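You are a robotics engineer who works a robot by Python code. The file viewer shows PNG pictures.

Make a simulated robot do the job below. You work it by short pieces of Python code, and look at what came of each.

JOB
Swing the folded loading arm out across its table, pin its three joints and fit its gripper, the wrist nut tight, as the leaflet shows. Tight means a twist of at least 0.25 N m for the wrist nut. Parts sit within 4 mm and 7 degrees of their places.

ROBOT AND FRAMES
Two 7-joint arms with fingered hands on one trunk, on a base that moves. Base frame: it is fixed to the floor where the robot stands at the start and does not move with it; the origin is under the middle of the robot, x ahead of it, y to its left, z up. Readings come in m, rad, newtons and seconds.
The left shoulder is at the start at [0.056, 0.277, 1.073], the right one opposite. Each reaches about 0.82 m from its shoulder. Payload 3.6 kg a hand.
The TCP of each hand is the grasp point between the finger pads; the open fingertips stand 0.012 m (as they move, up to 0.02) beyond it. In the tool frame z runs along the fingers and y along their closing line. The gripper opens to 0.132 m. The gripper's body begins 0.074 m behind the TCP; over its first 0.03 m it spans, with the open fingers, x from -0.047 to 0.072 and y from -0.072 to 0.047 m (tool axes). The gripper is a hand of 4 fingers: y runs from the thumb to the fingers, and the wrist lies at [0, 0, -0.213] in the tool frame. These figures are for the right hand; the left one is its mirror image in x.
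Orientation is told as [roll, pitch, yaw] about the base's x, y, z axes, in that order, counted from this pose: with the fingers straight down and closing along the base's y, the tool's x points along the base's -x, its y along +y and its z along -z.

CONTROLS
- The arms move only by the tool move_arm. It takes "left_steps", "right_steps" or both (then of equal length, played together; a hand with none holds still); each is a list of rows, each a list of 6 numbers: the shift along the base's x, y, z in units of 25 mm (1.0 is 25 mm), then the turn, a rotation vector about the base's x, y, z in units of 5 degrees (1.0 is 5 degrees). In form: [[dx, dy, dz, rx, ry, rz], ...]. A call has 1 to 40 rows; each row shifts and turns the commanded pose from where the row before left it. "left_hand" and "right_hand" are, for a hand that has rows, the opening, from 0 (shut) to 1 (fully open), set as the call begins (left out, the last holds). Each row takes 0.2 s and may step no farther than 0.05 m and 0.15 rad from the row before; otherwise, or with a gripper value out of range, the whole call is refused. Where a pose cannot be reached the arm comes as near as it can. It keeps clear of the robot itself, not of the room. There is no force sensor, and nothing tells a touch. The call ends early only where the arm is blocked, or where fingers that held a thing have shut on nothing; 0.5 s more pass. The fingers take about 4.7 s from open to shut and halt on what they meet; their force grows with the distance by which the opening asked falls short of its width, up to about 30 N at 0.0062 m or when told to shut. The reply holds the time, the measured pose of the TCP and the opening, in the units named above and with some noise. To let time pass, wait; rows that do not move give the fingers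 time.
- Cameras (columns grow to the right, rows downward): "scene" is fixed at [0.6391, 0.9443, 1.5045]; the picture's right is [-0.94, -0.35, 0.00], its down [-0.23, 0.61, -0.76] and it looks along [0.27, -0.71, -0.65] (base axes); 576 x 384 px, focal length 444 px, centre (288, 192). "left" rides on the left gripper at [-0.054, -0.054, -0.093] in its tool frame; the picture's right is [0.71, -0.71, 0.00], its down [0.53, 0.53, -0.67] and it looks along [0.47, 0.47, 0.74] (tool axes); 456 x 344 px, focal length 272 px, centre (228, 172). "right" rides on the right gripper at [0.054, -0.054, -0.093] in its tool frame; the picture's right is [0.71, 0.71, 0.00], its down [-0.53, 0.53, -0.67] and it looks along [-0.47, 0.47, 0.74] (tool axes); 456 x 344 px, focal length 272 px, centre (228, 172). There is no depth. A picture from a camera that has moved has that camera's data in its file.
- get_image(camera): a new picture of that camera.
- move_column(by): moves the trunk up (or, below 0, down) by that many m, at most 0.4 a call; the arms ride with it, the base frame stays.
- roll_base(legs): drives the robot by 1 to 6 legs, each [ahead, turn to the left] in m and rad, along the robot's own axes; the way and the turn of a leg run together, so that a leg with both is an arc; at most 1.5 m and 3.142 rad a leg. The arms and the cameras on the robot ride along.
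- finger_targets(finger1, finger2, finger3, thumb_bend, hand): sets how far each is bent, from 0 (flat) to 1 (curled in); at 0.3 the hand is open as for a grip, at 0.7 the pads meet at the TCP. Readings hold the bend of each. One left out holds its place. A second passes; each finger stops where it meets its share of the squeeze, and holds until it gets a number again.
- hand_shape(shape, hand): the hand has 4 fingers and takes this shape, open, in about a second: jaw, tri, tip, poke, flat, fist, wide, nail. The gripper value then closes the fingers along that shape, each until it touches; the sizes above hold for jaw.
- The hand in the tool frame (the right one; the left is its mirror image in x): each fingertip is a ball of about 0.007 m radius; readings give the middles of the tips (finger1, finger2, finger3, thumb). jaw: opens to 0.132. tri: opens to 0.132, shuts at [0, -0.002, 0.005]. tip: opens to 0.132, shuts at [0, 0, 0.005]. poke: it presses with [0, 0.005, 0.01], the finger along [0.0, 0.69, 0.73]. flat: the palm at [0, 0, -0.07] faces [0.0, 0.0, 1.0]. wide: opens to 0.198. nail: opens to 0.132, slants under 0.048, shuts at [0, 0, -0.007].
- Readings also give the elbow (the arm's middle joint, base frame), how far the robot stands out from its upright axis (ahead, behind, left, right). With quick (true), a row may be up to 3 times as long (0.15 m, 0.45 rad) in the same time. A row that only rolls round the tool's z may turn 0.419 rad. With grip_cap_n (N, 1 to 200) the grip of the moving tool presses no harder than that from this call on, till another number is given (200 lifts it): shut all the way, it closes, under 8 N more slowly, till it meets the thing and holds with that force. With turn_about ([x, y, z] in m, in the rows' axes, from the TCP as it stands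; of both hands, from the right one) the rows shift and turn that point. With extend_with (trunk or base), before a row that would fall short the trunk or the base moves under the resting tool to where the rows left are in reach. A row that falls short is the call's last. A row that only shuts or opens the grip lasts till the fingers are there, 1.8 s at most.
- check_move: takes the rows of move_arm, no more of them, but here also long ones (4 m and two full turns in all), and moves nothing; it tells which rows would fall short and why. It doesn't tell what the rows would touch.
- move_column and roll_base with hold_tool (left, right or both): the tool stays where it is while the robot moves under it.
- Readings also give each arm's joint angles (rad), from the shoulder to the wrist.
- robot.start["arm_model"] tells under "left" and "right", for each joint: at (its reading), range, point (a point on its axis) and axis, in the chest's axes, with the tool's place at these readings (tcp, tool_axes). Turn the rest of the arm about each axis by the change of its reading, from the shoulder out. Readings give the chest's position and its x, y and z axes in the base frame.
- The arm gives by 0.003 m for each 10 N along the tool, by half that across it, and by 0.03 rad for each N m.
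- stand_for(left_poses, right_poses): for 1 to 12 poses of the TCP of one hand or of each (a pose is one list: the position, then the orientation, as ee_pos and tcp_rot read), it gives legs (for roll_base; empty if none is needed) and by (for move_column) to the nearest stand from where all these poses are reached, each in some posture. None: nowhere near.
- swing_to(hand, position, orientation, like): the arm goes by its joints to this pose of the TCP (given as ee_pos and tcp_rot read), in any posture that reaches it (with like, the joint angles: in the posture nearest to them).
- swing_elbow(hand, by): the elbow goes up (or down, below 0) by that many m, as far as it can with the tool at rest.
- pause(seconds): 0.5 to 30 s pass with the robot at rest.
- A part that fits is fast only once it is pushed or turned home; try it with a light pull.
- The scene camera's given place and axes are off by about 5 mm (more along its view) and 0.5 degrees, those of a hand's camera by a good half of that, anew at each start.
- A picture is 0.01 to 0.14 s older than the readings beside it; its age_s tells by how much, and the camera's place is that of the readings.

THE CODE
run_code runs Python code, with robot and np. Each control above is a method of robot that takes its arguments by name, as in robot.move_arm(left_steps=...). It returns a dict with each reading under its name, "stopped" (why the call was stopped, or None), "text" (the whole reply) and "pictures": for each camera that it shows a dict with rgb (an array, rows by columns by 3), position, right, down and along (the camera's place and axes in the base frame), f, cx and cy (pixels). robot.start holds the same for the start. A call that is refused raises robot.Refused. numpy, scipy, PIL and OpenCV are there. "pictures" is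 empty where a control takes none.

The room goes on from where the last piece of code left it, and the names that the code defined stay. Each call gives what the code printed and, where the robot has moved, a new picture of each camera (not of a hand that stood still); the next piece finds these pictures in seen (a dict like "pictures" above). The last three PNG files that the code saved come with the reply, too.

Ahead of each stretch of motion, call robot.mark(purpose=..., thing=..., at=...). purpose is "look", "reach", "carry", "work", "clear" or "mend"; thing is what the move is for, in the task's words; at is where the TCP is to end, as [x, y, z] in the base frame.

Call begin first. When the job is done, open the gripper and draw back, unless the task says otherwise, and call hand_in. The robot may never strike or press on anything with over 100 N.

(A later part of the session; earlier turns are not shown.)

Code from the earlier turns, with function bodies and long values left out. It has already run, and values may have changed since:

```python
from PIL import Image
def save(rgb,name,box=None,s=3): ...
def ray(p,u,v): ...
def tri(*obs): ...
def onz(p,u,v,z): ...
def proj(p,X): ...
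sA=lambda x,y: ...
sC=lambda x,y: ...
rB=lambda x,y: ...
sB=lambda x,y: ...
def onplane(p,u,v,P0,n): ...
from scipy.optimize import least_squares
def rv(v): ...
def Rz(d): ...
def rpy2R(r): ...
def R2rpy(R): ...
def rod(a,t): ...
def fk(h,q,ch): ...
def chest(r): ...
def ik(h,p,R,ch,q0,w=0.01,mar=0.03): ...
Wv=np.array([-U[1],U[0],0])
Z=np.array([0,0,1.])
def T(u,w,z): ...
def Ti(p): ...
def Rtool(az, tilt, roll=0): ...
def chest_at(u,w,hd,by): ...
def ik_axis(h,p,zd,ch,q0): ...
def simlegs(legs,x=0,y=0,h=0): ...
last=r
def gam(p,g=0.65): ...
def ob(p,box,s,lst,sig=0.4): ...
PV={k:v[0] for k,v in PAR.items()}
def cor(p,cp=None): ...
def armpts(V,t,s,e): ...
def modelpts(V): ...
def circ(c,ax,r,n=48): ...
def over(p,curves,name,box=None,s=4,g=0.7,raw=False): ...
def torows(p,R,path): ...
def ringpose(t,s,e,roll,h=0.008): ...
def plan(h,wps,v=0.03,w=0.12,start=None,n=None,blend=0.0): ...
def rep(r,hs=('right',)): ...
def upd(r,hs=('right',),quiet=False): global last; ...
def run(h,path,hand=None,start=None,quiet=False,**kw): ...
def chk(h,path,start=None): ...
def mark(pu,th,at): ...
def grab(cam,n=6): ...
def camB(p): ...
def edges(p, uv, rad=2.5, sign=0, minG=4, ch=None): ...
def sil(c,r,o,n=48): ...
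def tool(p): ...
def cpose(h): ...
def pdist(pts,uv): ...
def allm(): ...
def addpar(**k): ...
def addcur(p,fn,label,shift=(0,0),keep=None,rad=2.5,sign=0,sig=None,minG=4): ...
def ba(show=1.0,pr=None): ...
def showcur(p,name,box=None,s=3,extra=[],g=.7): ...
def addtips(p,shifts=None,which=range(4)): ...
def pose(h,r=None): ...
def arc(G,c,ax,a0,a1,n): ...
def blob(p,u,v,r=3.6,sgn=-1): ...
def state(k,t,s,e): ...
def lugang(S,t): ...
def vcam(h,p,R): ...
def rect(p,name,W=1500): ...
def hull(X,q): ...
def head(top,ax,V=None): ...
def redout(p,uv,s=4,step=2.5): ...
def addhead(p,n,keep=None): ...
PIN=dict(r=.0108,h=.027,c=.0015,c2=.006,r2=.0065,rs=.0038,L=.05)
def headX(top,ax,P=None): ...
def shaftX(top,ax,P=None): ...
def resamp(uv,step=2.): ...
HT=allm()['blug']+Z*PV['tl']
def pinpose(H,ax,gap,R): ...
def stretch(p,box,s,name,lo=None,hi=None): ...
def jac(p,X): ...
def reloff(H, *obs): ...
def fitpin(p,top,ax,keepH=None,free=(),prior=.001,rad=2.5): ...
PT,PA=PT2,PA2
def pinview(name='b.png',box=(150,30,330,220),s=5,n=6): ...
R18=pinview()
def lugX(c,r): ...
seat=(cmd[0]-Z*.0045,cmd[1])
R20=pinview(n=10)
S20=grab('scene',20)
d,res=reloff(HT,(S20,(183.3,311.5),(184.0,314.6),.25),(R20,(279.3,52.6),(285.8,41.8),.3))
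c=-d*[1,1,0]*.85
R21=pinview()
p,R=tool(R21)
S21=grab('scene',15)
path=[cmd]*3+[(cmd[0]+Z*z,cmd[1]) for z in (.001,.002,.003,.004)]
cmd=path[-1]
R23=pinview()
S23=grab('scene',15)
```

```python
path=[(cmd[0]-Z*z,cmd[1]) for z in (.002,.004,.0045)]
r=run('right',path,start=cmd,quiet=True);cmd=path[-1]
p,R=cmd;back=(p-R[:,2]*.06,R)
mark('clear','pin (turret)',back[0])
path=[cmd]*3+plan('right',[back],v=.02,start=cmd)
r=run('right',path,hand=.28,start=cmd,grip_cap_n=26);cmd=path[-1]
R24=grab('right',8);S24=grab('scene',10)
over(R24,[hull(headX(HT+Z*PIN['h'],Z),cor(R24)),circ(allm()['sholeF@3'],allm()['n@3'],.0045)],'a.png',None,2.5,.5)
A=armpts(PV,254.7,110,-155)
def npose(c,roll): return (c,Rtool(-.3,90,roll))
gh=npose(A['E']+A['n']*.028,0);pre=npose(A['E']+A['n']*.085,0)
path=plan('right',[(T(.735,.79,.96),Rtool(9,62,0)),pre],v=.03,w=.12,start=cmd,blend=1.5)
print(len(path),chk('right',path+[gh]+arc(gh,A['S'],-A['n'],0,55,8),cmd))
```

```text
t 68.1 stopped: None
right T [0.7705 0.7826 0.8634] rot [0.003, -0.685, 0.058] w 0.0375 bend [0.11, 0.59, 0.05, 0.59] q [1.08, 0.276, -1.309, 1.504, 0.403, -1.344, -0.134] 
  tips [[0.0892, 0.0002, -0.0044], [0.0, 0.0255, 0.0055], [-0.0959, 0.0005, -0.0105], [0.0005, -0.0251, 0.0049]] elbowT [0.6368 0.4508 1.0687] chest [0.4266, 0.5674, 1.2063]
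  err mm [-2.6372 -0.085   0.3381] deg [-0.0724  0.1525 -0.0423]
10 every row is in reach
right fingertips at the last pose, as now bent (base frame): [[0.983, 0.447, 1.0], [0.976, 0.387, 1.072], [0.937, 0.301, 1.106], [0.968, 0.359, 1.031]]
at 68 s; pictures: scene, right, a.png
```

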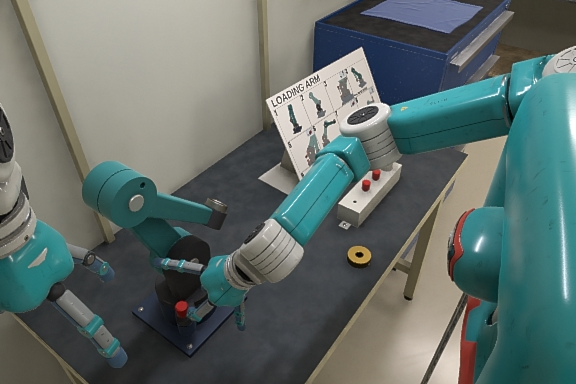

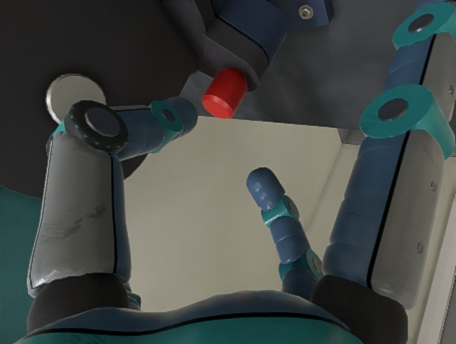

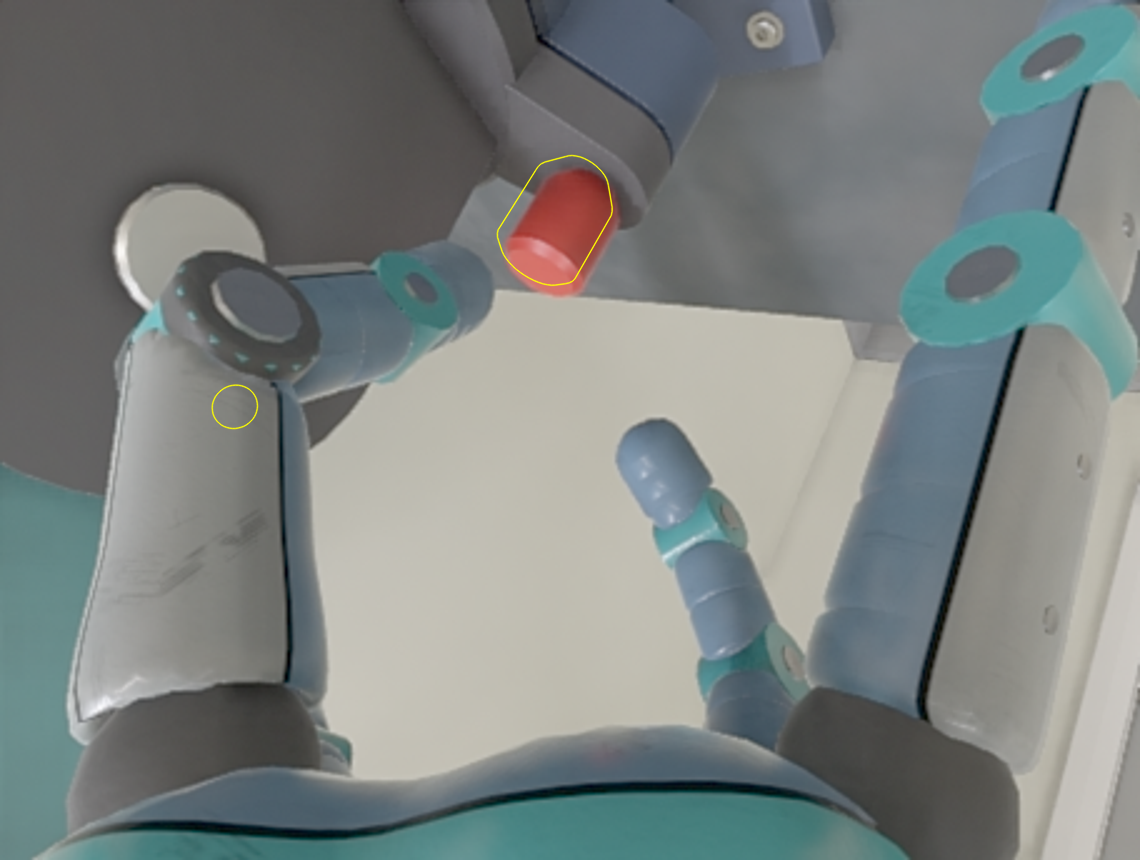

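```python
mark('reach','loading arm (upper arm, at the elbow hub)',gh[0])
r=run('right',path,hand=1.0,start=cmd);cmd=path[-1]
r=upd(robot.hand_shape(shape='jaw',hand='right'))
R25=grab('right',8);S25=grab('scene',10);m=allm()
over(R25,[circ(m['E@3']+m['n@3']*PV['dE'],m['n@3'],.04),circ(m['ecapF@3'],m['n@3'],.012),circ(m['eholeF@3'],m['n@3'],.0045)],'a.png',None,2.5,.7)
over(S24,[circ(m['E@3']+m['n@3']*PV['dE'],m['n@3'],.04),circ(m['ecapF@3'],m['n@3'],.012),circ(m['eholeF@3'],m['n@3'],.0045),circ(m['sholeF@3'],m['n@3'],.0045),hull(headX(HT+Z*PIN['h'],Z),cor(S24))],'b.png',(70,150,250,340),6,.6);
```

```text
t 71.2 stopped: None
right T [0.7829 0.8133 1.0791] rot [0.741, -1.566, -1.01] w 0.1315 bend [0.08, 0.3, 0.05, 0.3] q [1.374, 0.079, -1.461, 1.466, -0.188, -1.902, 0.183] 
  tips [[0.0935, 0.0002, -0.0073], [-0.0005, 0.0736, 0.0045], [-0.0959, 0.0005, -0.0105], [0.0004, -0.0731, 0.0053]] elbowT [0.633  0.5386 1.1376] chest [0.4266, 0.5674, 1.2062]
  err mm [0.8881 0.7415 0.3281] deg [ 0.1314  0.3004 -0.2394]
t 72.1 stopped: None
right T [0.7827 0.8136 1.0788] rot [0.701, -1.567, -0.971] w 0.1318 bend [0.3, 0.3, 0.29, 0.25] q [1.374, 0.077, -1.461, 1.464, -0.188, -1.902, 0.183] 
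  tips [[0.07, -0.0007, 0.0087], [-0.0005, 0.0736, 0.0045], [-0.0739, -0.0001, 0.0055], [0.0004, -0.0731, 0.0053]] elbowT [0.6324 0.5402 1.1398] chest [0.4266, 0.5675, 1.2062]
at 72 s; pictures: scene, right, a.png, b.png
```

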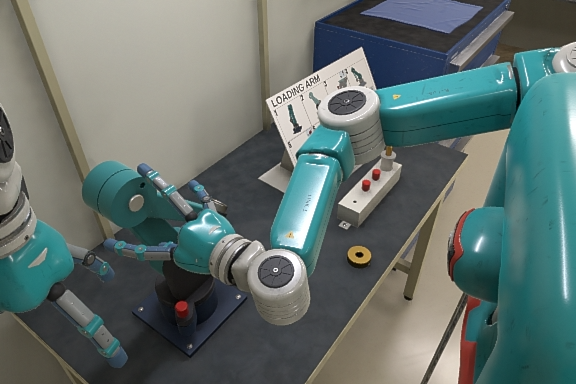

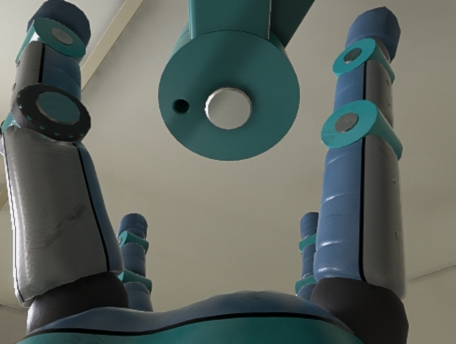

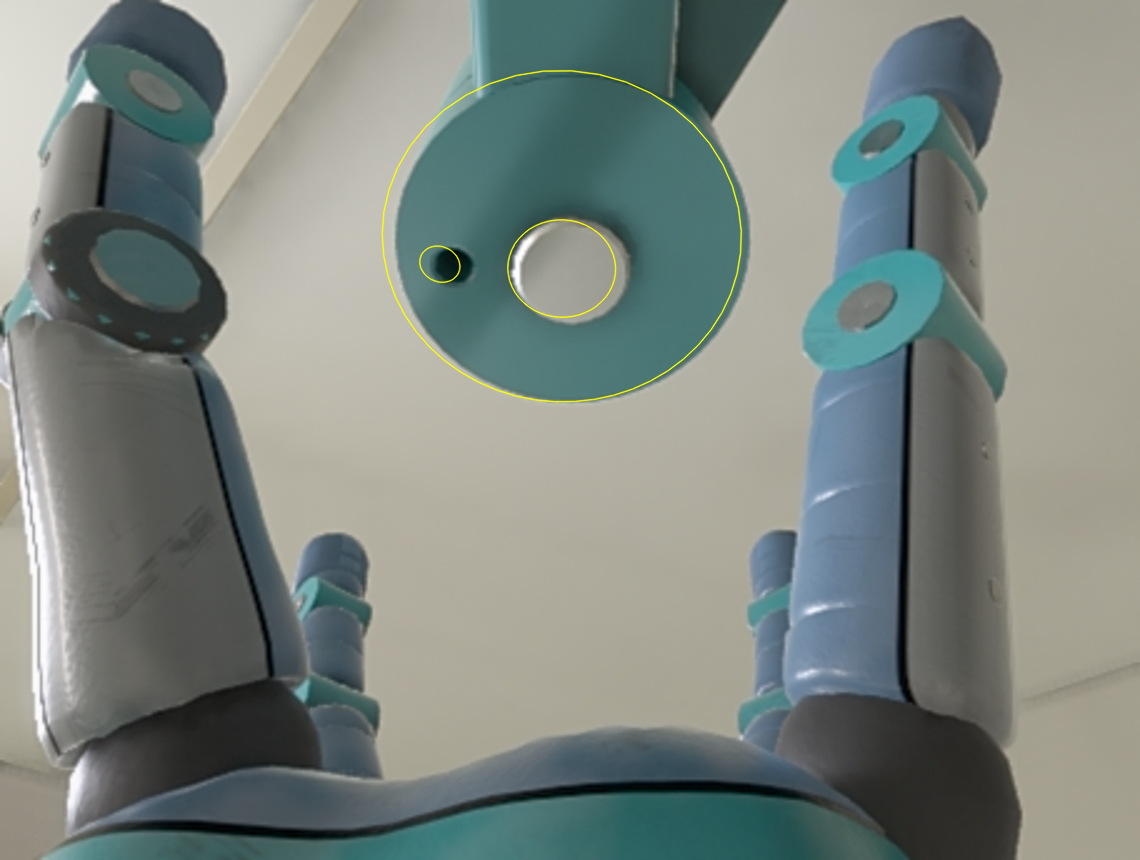

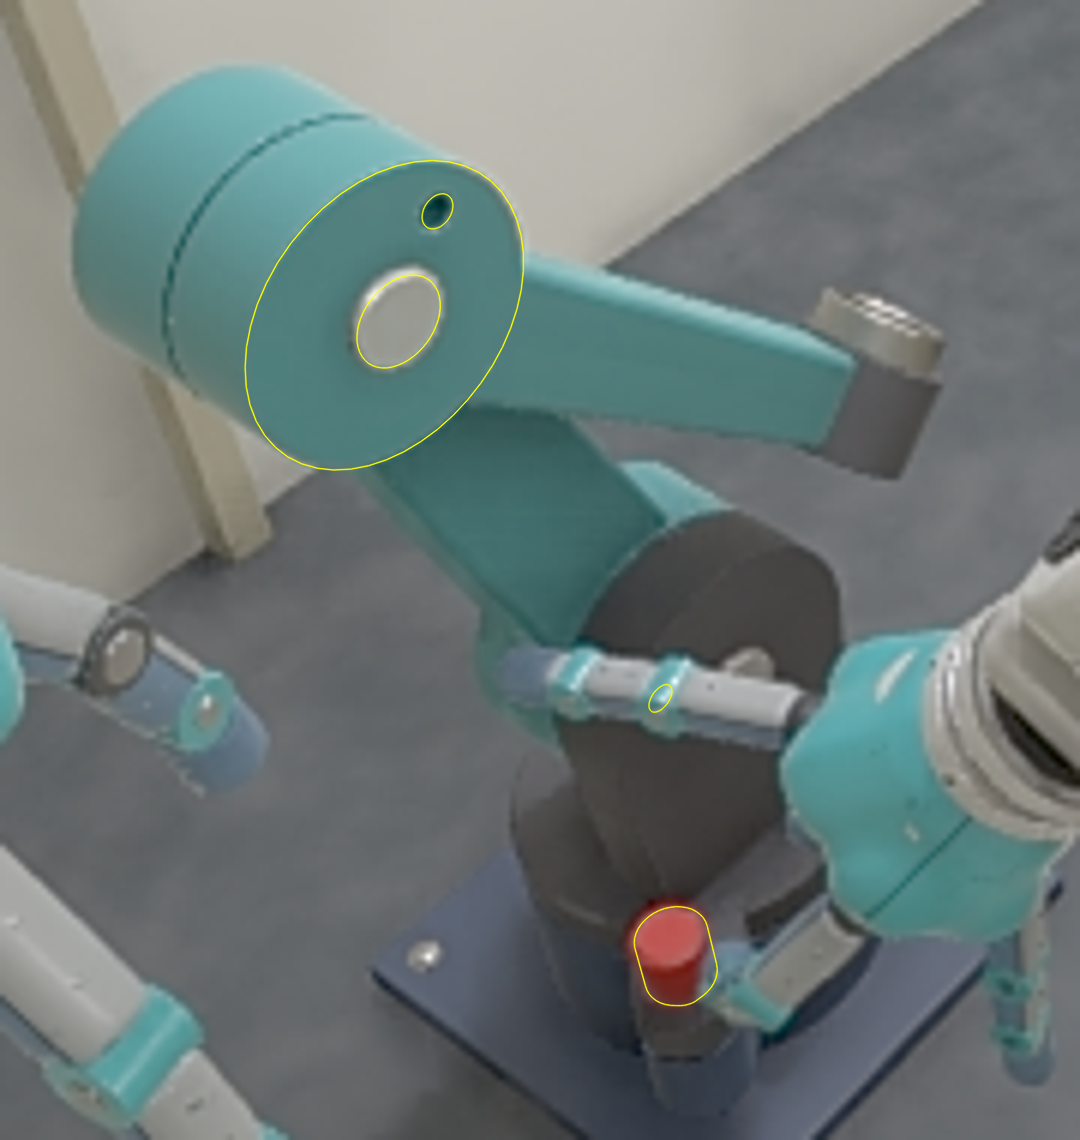

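```python
off=T(-.0005,.001,-.0017)
gh2=(gh[0]+off,gh[1])
path=plan('right',[gh2],v=.018,start=cmd)
r=run('right',path,hand=.8,start=cmd,quiet=True);cmd=path[-1]
r=upd(robot.move_arm(right_steps=[[0]*6],right_hand=0.0,grip_cap_n=26))
R26=grab('right',4)
Sx=A['S']+off*.6
mark('work','loading arm (upper arm)',arc(gh2,Sx,-A['n'],0,55,3)[-1][0])
path=arc(gh2,Sx,-A['n'],0,15,7)
r=run('right',path,start=cmd);cmd=path[-1]
R27=grab('right',4);Image.fromarray(np.hstack([over(s_,[],None,None,1.7) for s_ in (R26,R27)])).save('a.png')
```

```text
t 76.2 stopped: None
right T [0.8407 0.8142 1.0755] rot [0.508, -1.564, -0.777] w 0.0731 bend [0.48, 0.48, 0.47, 0.47] q [1.374, 0.101, -1.438, 1.307, -0.185, -1.717, 0.194] 
  tips [[0.0437, -0.0003, 0.0059], [0.0013, 0.0433, 0.0044], [-0.0441, -0.0003, 0.0059], [-0.0004, -0.0439, 0.0046]] elbowT [0.6366 0.5327 1.138 ] chest [0.4273, 0.5684, 1.2054]
t 78.1 stopped: None
right T [0.8392 0.7626 1.0882] rot [1.559, -1.319, -1.823] w 0.0723 bend [0.48, 0.48, 0.48, 0.47] q [1.306, 0.276, -1.389, 1.574, -0.248, -1.782, 0.375] 
  tips [[0.0437, -0.0003, 0.0059], [0.0, 0.0448, 0.0052], [-0.0441, -0.0003, 0.0059], [0.0, -0.0424, 0.0047]] elbowT [0.6547 0.4788 1.134 ] chest [0.4279, 0.5679, 1.2055]
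  err mm [0.626  5.3241 0.2194] deg [-0.4915  0.1505  0.1298]
at 78 s; pictures: scene, right, a.png
```

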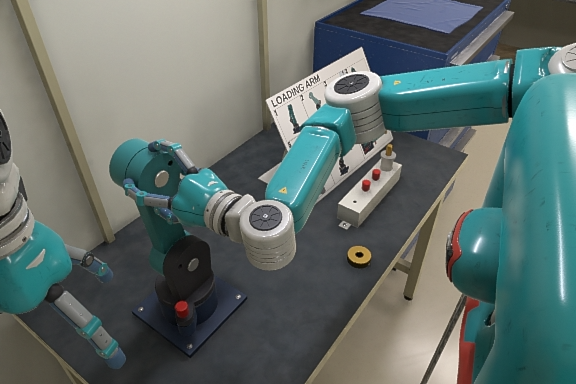

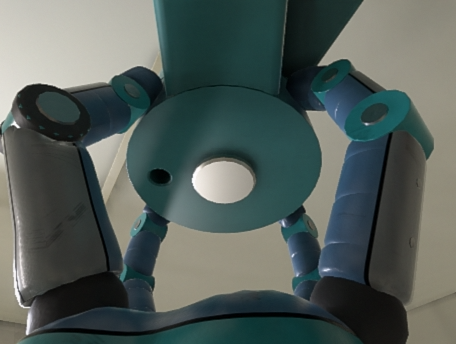

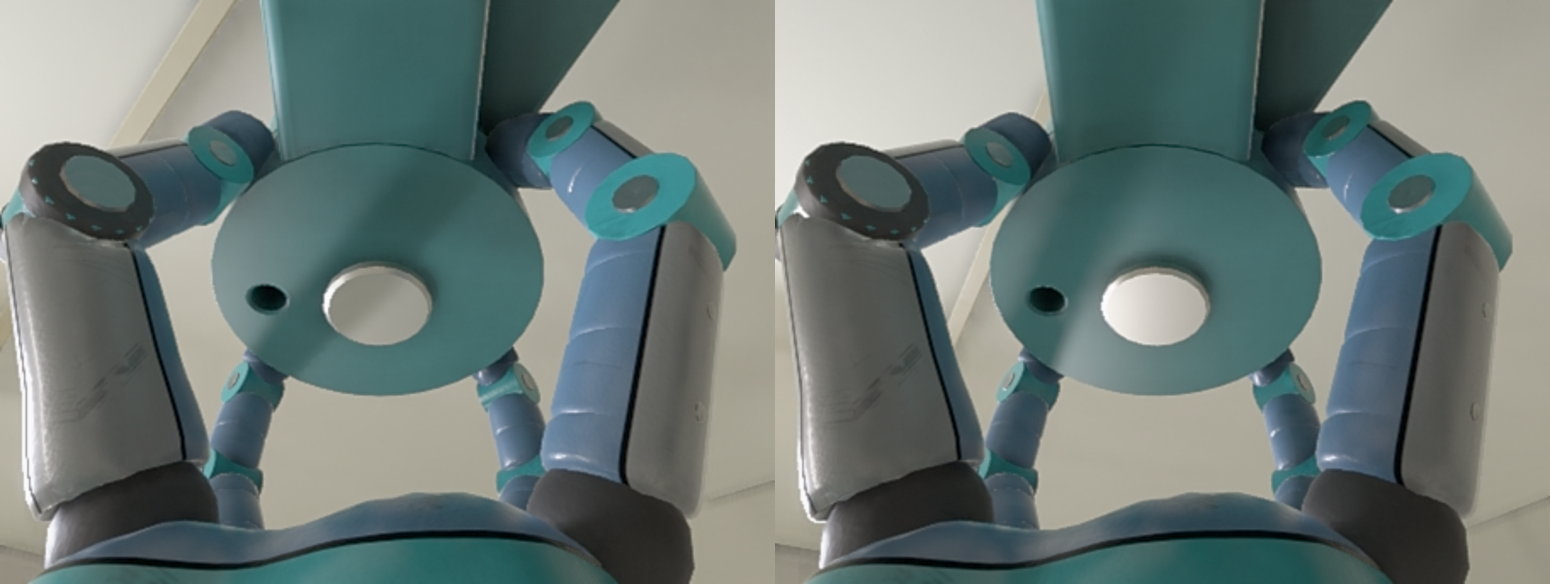

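```python
S27=grab('scene',10)
path=arc(gh2,Sx,-A['n'],15,52,11)
r=run('right',path,start=cmd);cmd=path[-1]
R28=grab('right',4);S28=grab('scene',20)
save(gam(S28,.6),'a.png',(140,100,290,300),6)
stretch(S28,(165,250,210,285),20,'b.png',5,70)
Image.fromarray(np.hstack([over(s_,[],None,(0,130,110,330),4,.4) for s_ in (R18,R21,R23)])).save('c.png')
```

```text
t 80.8 stopped: None
right T [0.8385 0.6249 1.0585] rot [1.565, -0.667, -1.827] w 0.0724 bend [0.48, 0.48, 0.48, 0.47] q [0.981, 0.637, -1.267, 1.977, -0.473, -1.716, 0.929] 
  tips [[0.0437, -0.0003, 0.0059], [0.0002, 0.0431, 0.0047], [-0.0441, -0.0003, 0.0059], [0.0, -0.0424, 0.0047]] elbowT [0.6402 0.3376 1.0793] chest [0.4277, 0.5685, 1.2062]
  err mm [0.7725 0.5588 0.8312] deg [-0.1135  0.1473  0.489 ]
at 81 s; pictures: scene, right, a.png, b.png, c.png
```

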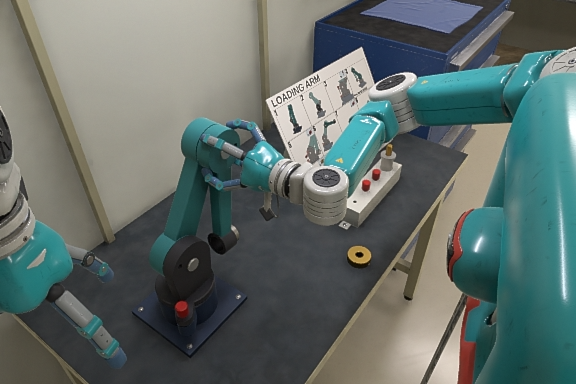

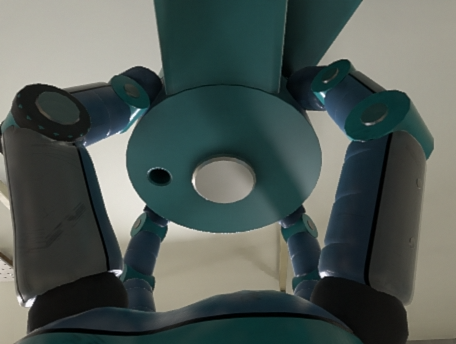

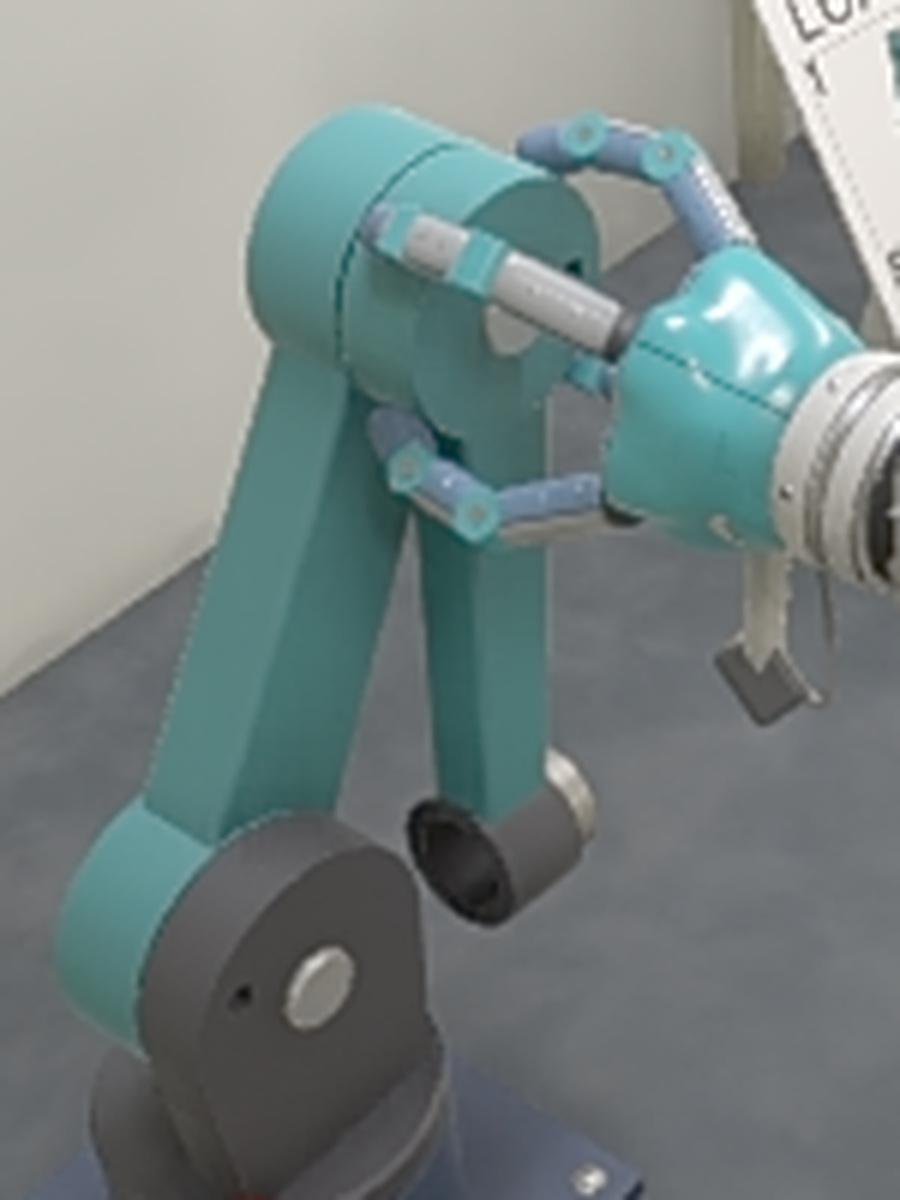

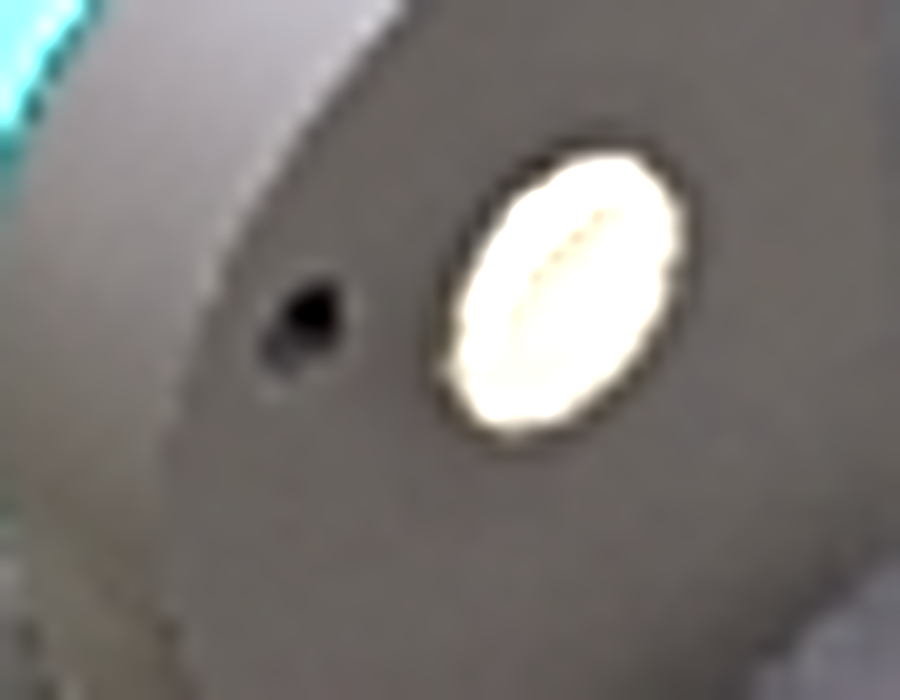

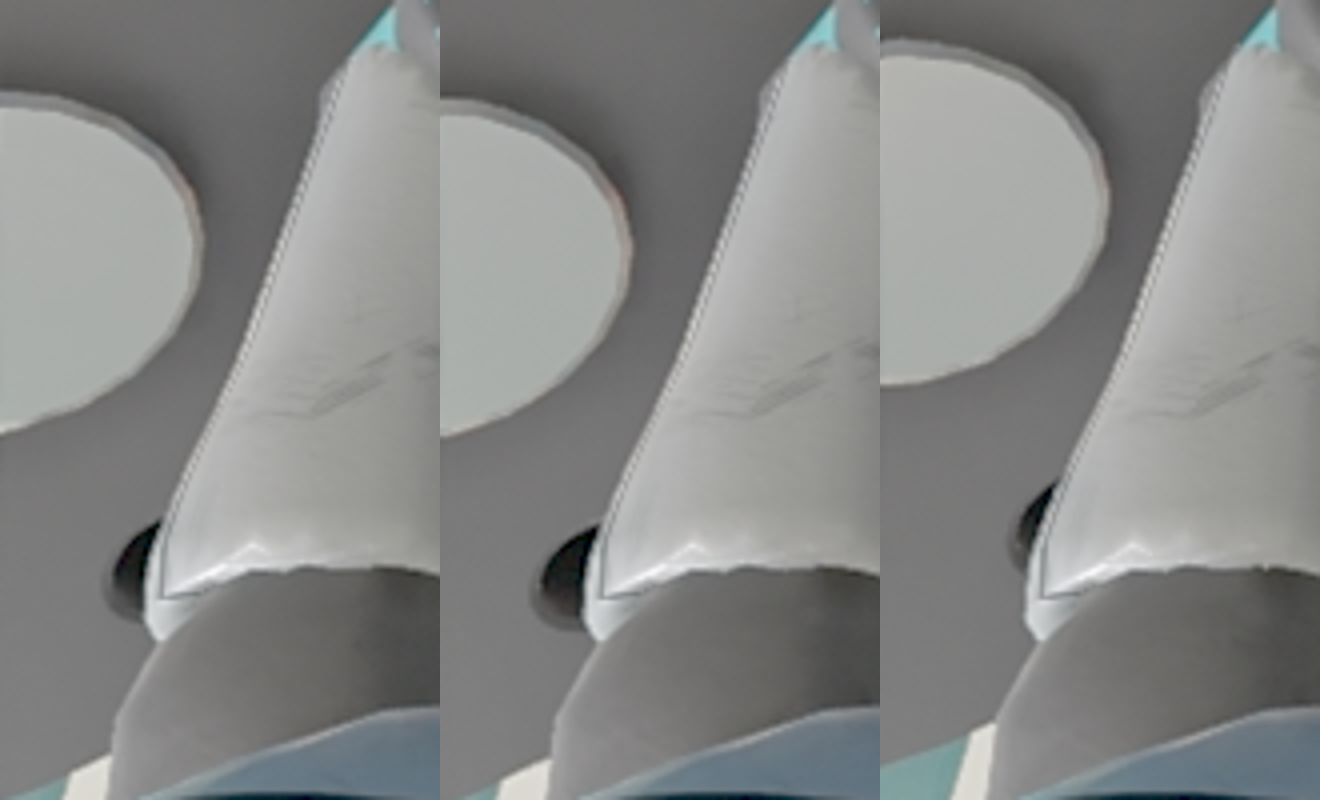

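```python
TT=254.7
def hubfit(S,s0,name=None):
    q=cor(S)
    def X(s):
        A=armpts(PV,TT,s,-155);return hull(np.vstack([circ(A['E']-A['n']*PV['dB'],A['n'],.0396,64),circ(A['E']+A['n']*PV['dE'],A['n'],.0396,64)]),q)
    s=s0
    for it in range(3):
        uv=resamp(proj(q,X(s)),1.5);pts=edges(S,uv,2.5,minG=25);c=uv.mean(0);pts=pts[(pts[:,0]<c[0]-2)&(pts[:,1]<c[1]+3)]
        o=least_squares(lambda x:pdist(pts,proj(q,X(x[0]))),[s],loss='soft_l1',f_scale=.3);s=o.x[0]
    return s,len(pts),np.abs(o.fun).mean()
print(hubfit(S24,110),hubfit(S28,58.5))
# cheek hole against the axle cap in the close picture
A=armpts(PV,TT,55,-155);q=cor(R21);n=A['n']
def bp(q,pts,P0,n): return np.array([onplane(q,u,v,P0,n) for u,v in pts])
def cfit(X,f,r=None):
    xy=np.c_[X@f,X[:,2]];o=least_squares(lambda c:np.hypot(*(xy-c[:2]).T)-(r or c[2]),np.r_[xy.mean(0),.01],loss='soft_l1',f_scale=2e-4);return o.x
cap=np.array([(445,112),(500,118),(550,137),(590,170),(615,215),(620,260),(610,310),(575,370),(520,412),(460,432)])
cap=np.c_[(cap[:,0]-440)/4,130+cap[:,1]/4]
hol=np.array([(596,524),(570,537),(548,557),(534,582),(532,605),(545,624),(565,631),(582,629)]);hol=np.c_[(hol[:,0]-440)/4,130+hol[:,1]/4]
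for dn in (0,.002):
  c1=cfit(bp(q,cap,A['S']+n*(PV['dF']+.0025-dn),n),A['f']);c2=cfit(bp(q,hol,A['S']+n*(PV['dF']-dn),n),A['f'])
  d=c2-c1;print(c1,c2,np.hypot(*d[:2]),np.degrees(np.arctan2(d[1],d[0])))
```

```text
(np.float64(110.02400423485705), 32, np.float64(0.18465684196383303)) (np.float64(58.85832928488721), 27, np.float64(0.140133048904443))
[-0.7436  0.8694  0.0127] [-0.7693  0.8873  0.0049] 0.03134861404897255 145.06093601038086
[-0.7442  0.8697  0.013 ] [-0.7704  0.888   0.005 ] 0.03194564305999464 145.05929630163158
at 81 s; pictures: none, as the robot has not moved
```

```python
path=arc(gh2,Sx,-A['n'],52,55.7,4)
r=run('right',path,start=cmd,quiet=True);cmd=path[-1]
S29=grab('scene',12);sn=hubfit(S29,55.2);print(sn)
if abs(sn[0]-55)<.6:
    mark('clear','loading arm (upper arm)',cmd[0]+A['n']*.06)
    r=upd(robot.move_arm(right_steps=[[0]*6],right_hand=0.72))
    S30=grab('scene',12);print(hubfit(S30,55.2))
```

```text
(np.float64(55.12526534546124), 26, np.float64(0.16164319188705045))
t 83.4 stopped: None
right T [0.8369 0.6114 1.0507] rot [1.563, -0.594, -1.832] w 0.0932 bend [0.41, 0.41, 0.41, 0.42] q [0.937, 0.665, -1.251, 1.998, -0.499, -1.7, 0.995] 
  tips [[0.0543, 0.0001, 0.0046], [0.0003, 0.054, 0.005], [-0.0537, 0.0001, 0.0045], [0.0, -0.0547, 0.0049]] elbowT [0.6336 0.3212 1.0736] chest [0.4278, 0.5681, 1.2058]
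(np.float64(55.067475689893435), 25, np.float64(0.16409899972889083))
at 83 s; pictures: scene, right
```

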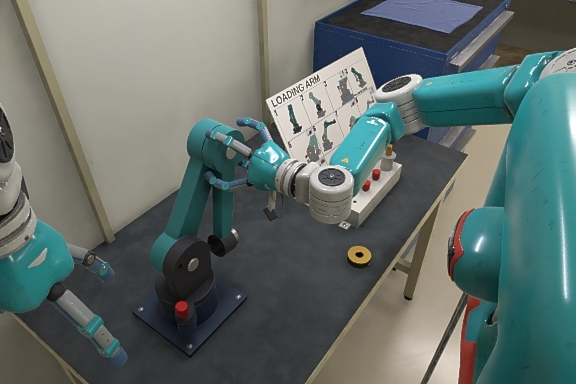

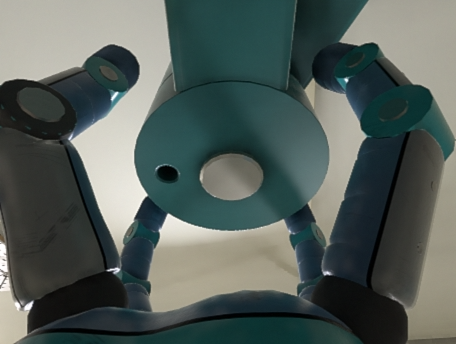

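```python
A=armpts(PV,TT,55,-155);HS=A['sholeF'];P2p=T(.7226,.2445,.7885)
for roll in [105,60,-60]:
    Rg=Rtool(0,0,roll);p,R=cmd
    wps=[(p+A['n']*.06,R),(T(.735,.40,.97),Rtool(0,35,(roll*2+55)/3)),(P2p+Z*.045,Rg),(P2p-Z*.005,Rg),(P2p+Z*.07,Rg),(T(.72,.5,.89),Rtool(0,45,roll)),(HS+A['n']*.09,Rtool(0,90,roll)),(HS+A['n']*.02,Rtool(0,90,roll))]
    print(roll,chk('right',wps,cmd).split('\n')[0])
    q=np.array(last['right_joint angles'])
    for i,w_ in enumerate(plan('right',wps,v=.06,w=.3,start=cmd)):
        q,e=ik('right',*w_,chest(last),q)
        if i%4==3: print('  ',Ti(w_[0]),q.round(2),round(e,3))
```

```text
105 every row is in reach
   [0.7566 0.5064 1.0092] [ 0.64  0.86 -0.94  2.43 -0.09 -1.87  1.09] 0.0
   [0.7281 0.3132 0.8938] [ 0.1   1.22 -0.25  2.12  0.97 -1.46  1.  ] 0.0
   [0.7225 0.259  0.8603] [ 0.09  1.22 -0.23  1.85  1.16 -1.49  0.87] 0.0
   [0.7201 0.4884 0.8886] [ 0.23  0.73 -0.67  2.33  0.02 -1.63  1.42] 0.0
   [0.7378 0.7188 0.8892] [ 0.51  0.12 -1.2   1.55 -0.94 -1.56  1.81] 0.0
60 every row is in reach
   [0.7566 0.5064 1.0092] [ 0.73  0.97 -1.04  2.46 -0.01 -1.79  0.96] 0.0
   [0.7281 0.3132 0.8938] [ 0.06  1.17 -0.18  2.11  0.96 -1.49  0.28] 0.0
   [0.7225 0.259  0.8603] [ 0.08  1.18 -0.19  1.85  1.14 -1.53  0.07] 0.0
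   [0.7201 0.4884 0.8886] [ 0.21  0.71 -0.65  2.33  0.01 -1.63  0.6 ] 0.0
   [0.7378 0.7188 0.8892] [ 0.5   0.11 -1.18  1.55 -0.95 -1.54  1.01] 0.0
-60 every row is in reach
   [0.7621 0.5336 1.0192] [ 0.93  1.06 -1.35  2.46 -0.15 -1.62  0.67] 0.0
   [0.733  0.3751 0.9481] [ 0.12  1.02 -0.14  2.35  0.72 -1.62 -1.11] 0.0
   [0.7226 0.2445 0.7972] [ 0.09  1.09 -0.28  1.68  1.07 -1.45 -2.14] 0.0
   [0.7208 0.4196 0.8801] [ 0.13  0.88 -0.42  2.3   0.41 -1.57 -1.58] 0.0
   [0.7327 0.6562 0.8894] [ 0.4   0.28 -1.08  1.86 -0.77 -1.56 -1.25] 0.0
   [0.8114 0.7638 0.889 ] [ 0.69 -0.03 -1.14  1.08 -1.   -1.39 -0.85] 0.0
at 83 s; pictures: scene
```

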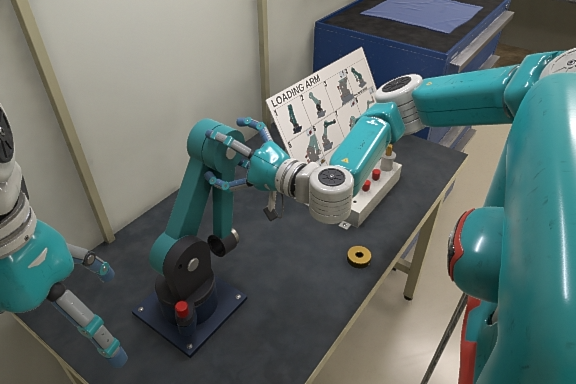

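```python
Rg=Rtool(0,0,48);p,R=cmd
path=plan('right',[(p+A['n']*.045,R),(p+A['n']*.075-Wv*.01,R),(T(.745,.40,.95),Rtool(0,32,50)),(P2p+Z*.04,Rg)],v=.035,w=.125,start=cmd,blend=.8)
print(len(path),chk('right',path,cmd).split('\n')[0]);print(Ti(np.array([a for a,_ in path[:5]])))
mark('clear','loading arm (upper arm)',path[2][0])
r=run('right',path[:3],start=cmd,quiet=True);cmd=path[2];R31=grab('right',6)
mark('reach','pin (shoulder)',P2p-Z*.005)
path=plan('right',[(T(.745,.40,.95),Rtool(0,32,50)),(P2p+Z*.04,Rg)],v=.035,w=.125,start=cmd,blend=1.5)
r=run('right',path,hand=.32,start=cmd);cmd=path[-1]
R32=grab('right',8);over(R32,[hull(headX(P2p,Z),cor(R32))],'a.png',None,2.5,.8)
def fithead(P,top,ax=Z,sig=(.003,.003,.0008)):
    q=cor(P);hp=redout(P,proj(q,top-ax*.01))
    o=least_squares(lambda x:np.r_[pdist(hp,proj(q,hull(headX(top+x,ax),q))),x/sig],np.zeros(3),loss='soft_l1',f_scale=.4,x_scale=1e-3);return top+o.x
t2=fithead(R32,P2p);print(Ti(t2),Ti(t2-tool(R32)[0]))
```

```text
18 every row is in reach
[[0.8276 0.6106 1.0477]
 [0.803  0.6096 1.0477]
 [0.7734 0.601  1.046 ]
 [0.761  0.5809 1.0379]
 [0.7588 0.5562 1.0259]]
t 88.7 stopped: None
right T [0.7217 0.2444 0.8308] rot [0.0, 0.004, -1.104] w 0.0427 bend [0.58, 0.57, 0.57, 0.57] q [0.284, 1.415, -0.661, 1.768, 1.346, -1.211, -0.108] 
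  tips [[0.0275, -0.0001, 0.0052], [0.0004, 0.0278, 0.0048], [-0.0279, 0.001, 0.005], [-0.0001, -0.0272, 0.004]] elbowT [0.4861 0.111  1.1502] chest [0.4268, 0.5675, 1.2052]
  err mm [-0.1082 -1.5525  2.3646] deg [ 0.1627  0.1687 -0.1984]
[0.7292 0.243  0.7858] [ 0.0067  0.     -0.0451]
at 89 s; pictures: scene, right, a.png
```

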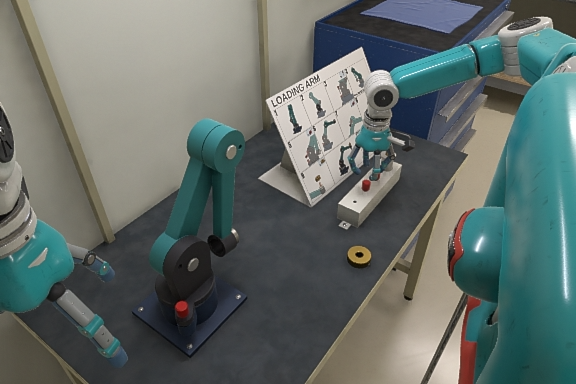

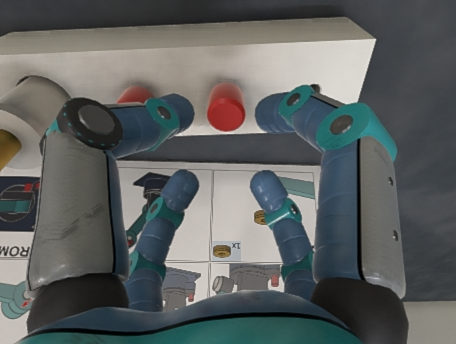

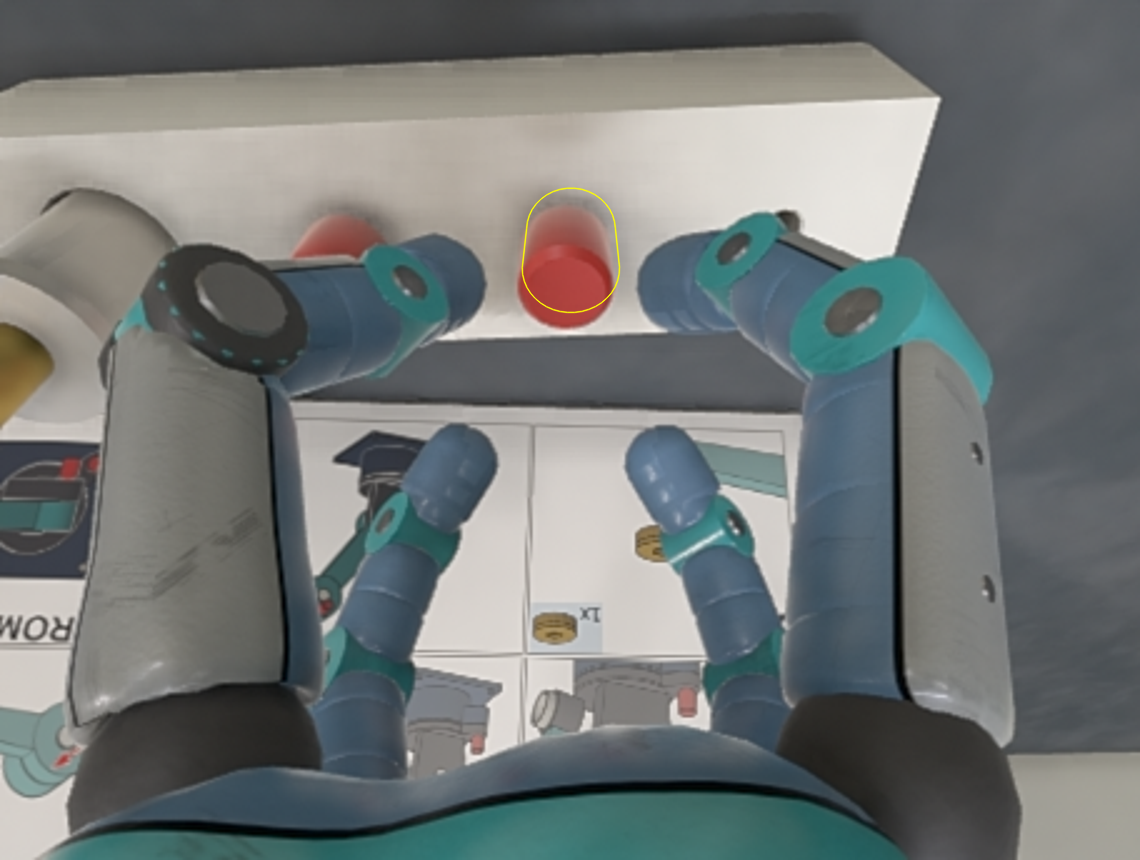

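```python
g2=(P2p+T(.003,-.0005,-.0055),Rg)
path=plan('right',[g2],v=.014,start=cmd)
r=run('right',path,start=cmd);cmd=path[-1]
R33=grab('right',8);p,R=tool(R33)
t3=fithead(R33,P2p+T(.003,-.001,0),sig=(.003,.003,.003));print(Ti(t3),Ti(t3-p))
over(R33,[hull(headX(t3,Z),cor(R33)),circ(p+Z*.005,Z,.0086)],'a.png',(130,60,330,240),5,.8);
S33=grab('scene',10);save(gam(S33,.8),'b.png',(335,150,405,210),12)
```

```text
t 90.3 stopped: None
right T [0.7244 0.2421 0.7846] rot [0.0, 0.005, -1.104] w 0.0427 bend [0.58, 0.57, 0.57, 0.57] q [0.283, 1.309, -0.709, 1.655, 1.272, -1.164, -0.147] 
  tips [[0.0275, -0.0001, 0.0052], [0.0004, 0.0278, 0.0048], [-0.0279, 0.001, 0.005], [-0.0001, -0.0272, 0.004]] elbowT [0.491  0.1199 1.1208] chest [0.4268, 0.5675, 1.2052]
  err mm [-2.0174 -1.6758  1.1822] deg [ 0.2536  0.151  -0.1343]
[0.7259 0.2439 0.7879] [0.0023 0.0016 0.0037]
at 90 s; pictures: scene, right, a.png, b.png
```

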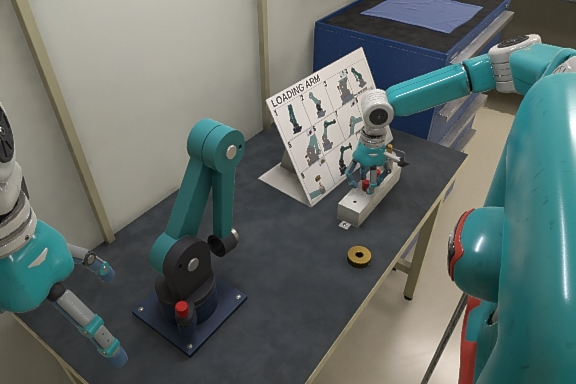

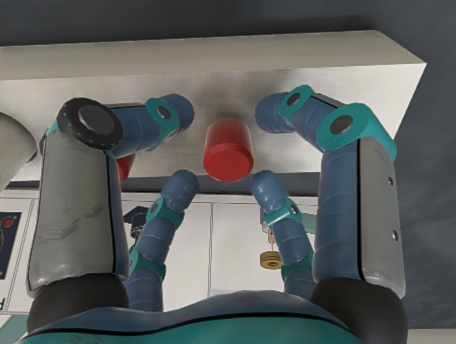

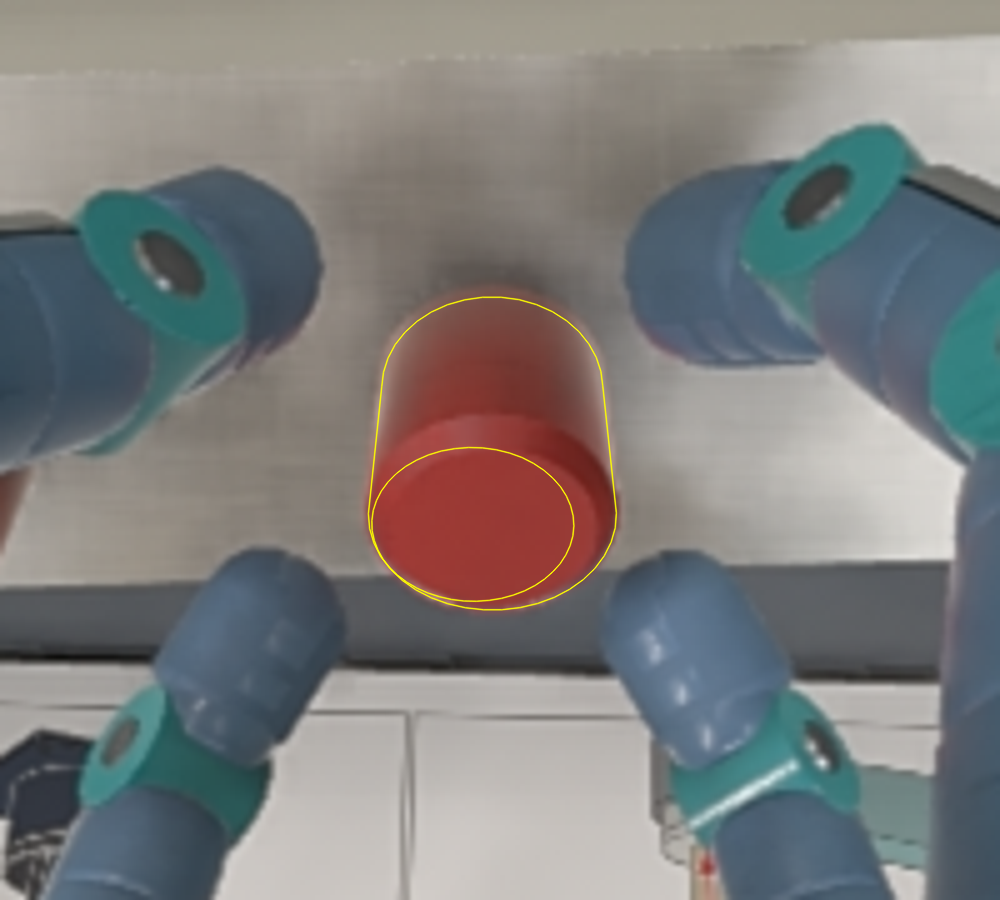

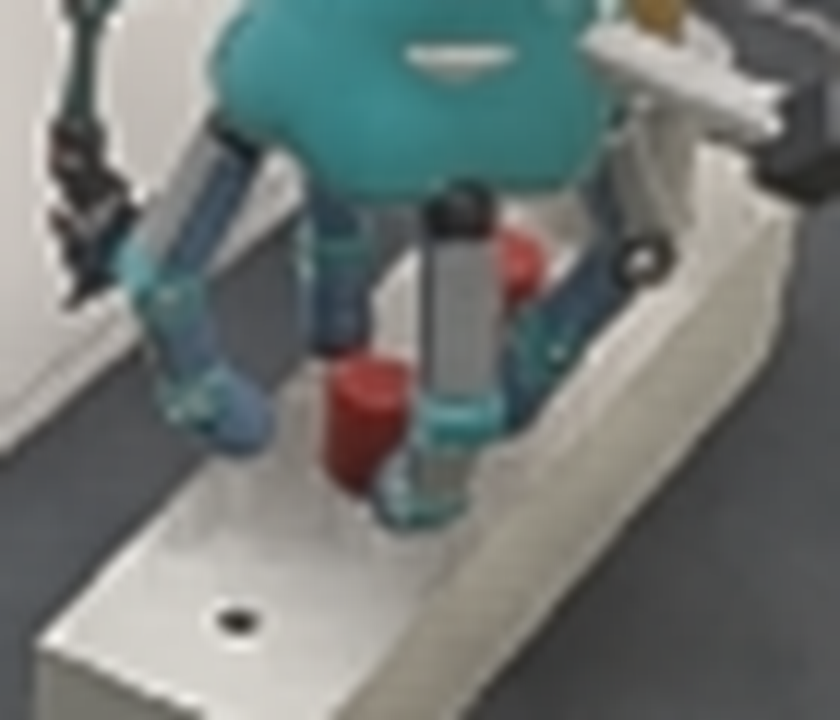

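```python
g=(cmd[0]+T(.0012,.0016,-.0012),cmd[1])
r=run('right',[g],start=cmd,quiet=True);cmd=g
r=upd(robot.move_arm(right_steps=[[0]*6],right_hand=0.0,grip_cap_n=26))
R34=grab('right',6);G2cmd=cmd
if r['right_gripper_width']>.012:
    mark('carry','pin (shoulder)',HS+A['n']*.022)
    path=plan('right',[(cmd[0]+Z*.062,cmd[1])],v=.016,start=cmd)
    r=run('right',path,start=cmd);cmd=path[-1]
    R35=grab('right',8);p,R=tool(R35)
    t,a,_=fitpin(R35,p+Z*.005,Z,prior=.002,rad=4);PT=R.T@(t-p);PA=R.T@a;print(PT,PA)
    over(R35,[hull(headX(t,a),cor(R35)),hull(shaftX(t,a),cor(R35))],'a.png',(130,40,330,220),5,.8);
```

```text
t 92.8 stopped: None
right T [0.7257 0.2449 0.7817] rot [-0.002, 0.005, -1.104] w 0.0186 bend [0.65, 0.67, 0.67, 0.63] q [0.291, 1.3, -0.712, 1.648, 1.269, -1.169, -0.147] 
  tips [[0.0158, 0.0001, 0.0049], [-0.0006, 0.012, 0.0036], [-0.0127, 0.0002, 0.004], [0.0005, -0.0168, 0.0049]] elbowT [0.4969 0.1219 1.1185] chest [0.4268, 0.5675, 1.2052]
t 94.5 stopped: None
right T [0.7275 0.2453 0.8454] rot [0.0, 0.005, -1.104] w 0.0185 bend [0.65, 0.67, 0.67, 0.63] q [0.304, 1.426, -0.641, 1.768, 1.37, -1.246, -0.115] 
  tips [[0.0158, 0.0001, 0.0049], [-0.0006, 0.012, 0.0036], [-0.0127, 0.0002, 0.004], [0.0005, -0.0168, 0.0049]] elbowT [0.4875 0.1117 1.1599] chest [0.4268, 0.5675, 1.2052]
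  err mm [ 1.9131 -0.8429  0.7376] deg [ 0.2102  0.1866 -0.2332]
[ 0.001  -0.0022 -0.0078] [ 0.0288 -0.0323 -0.9991]
at 95 s; pictures: scene, right, a.png
```

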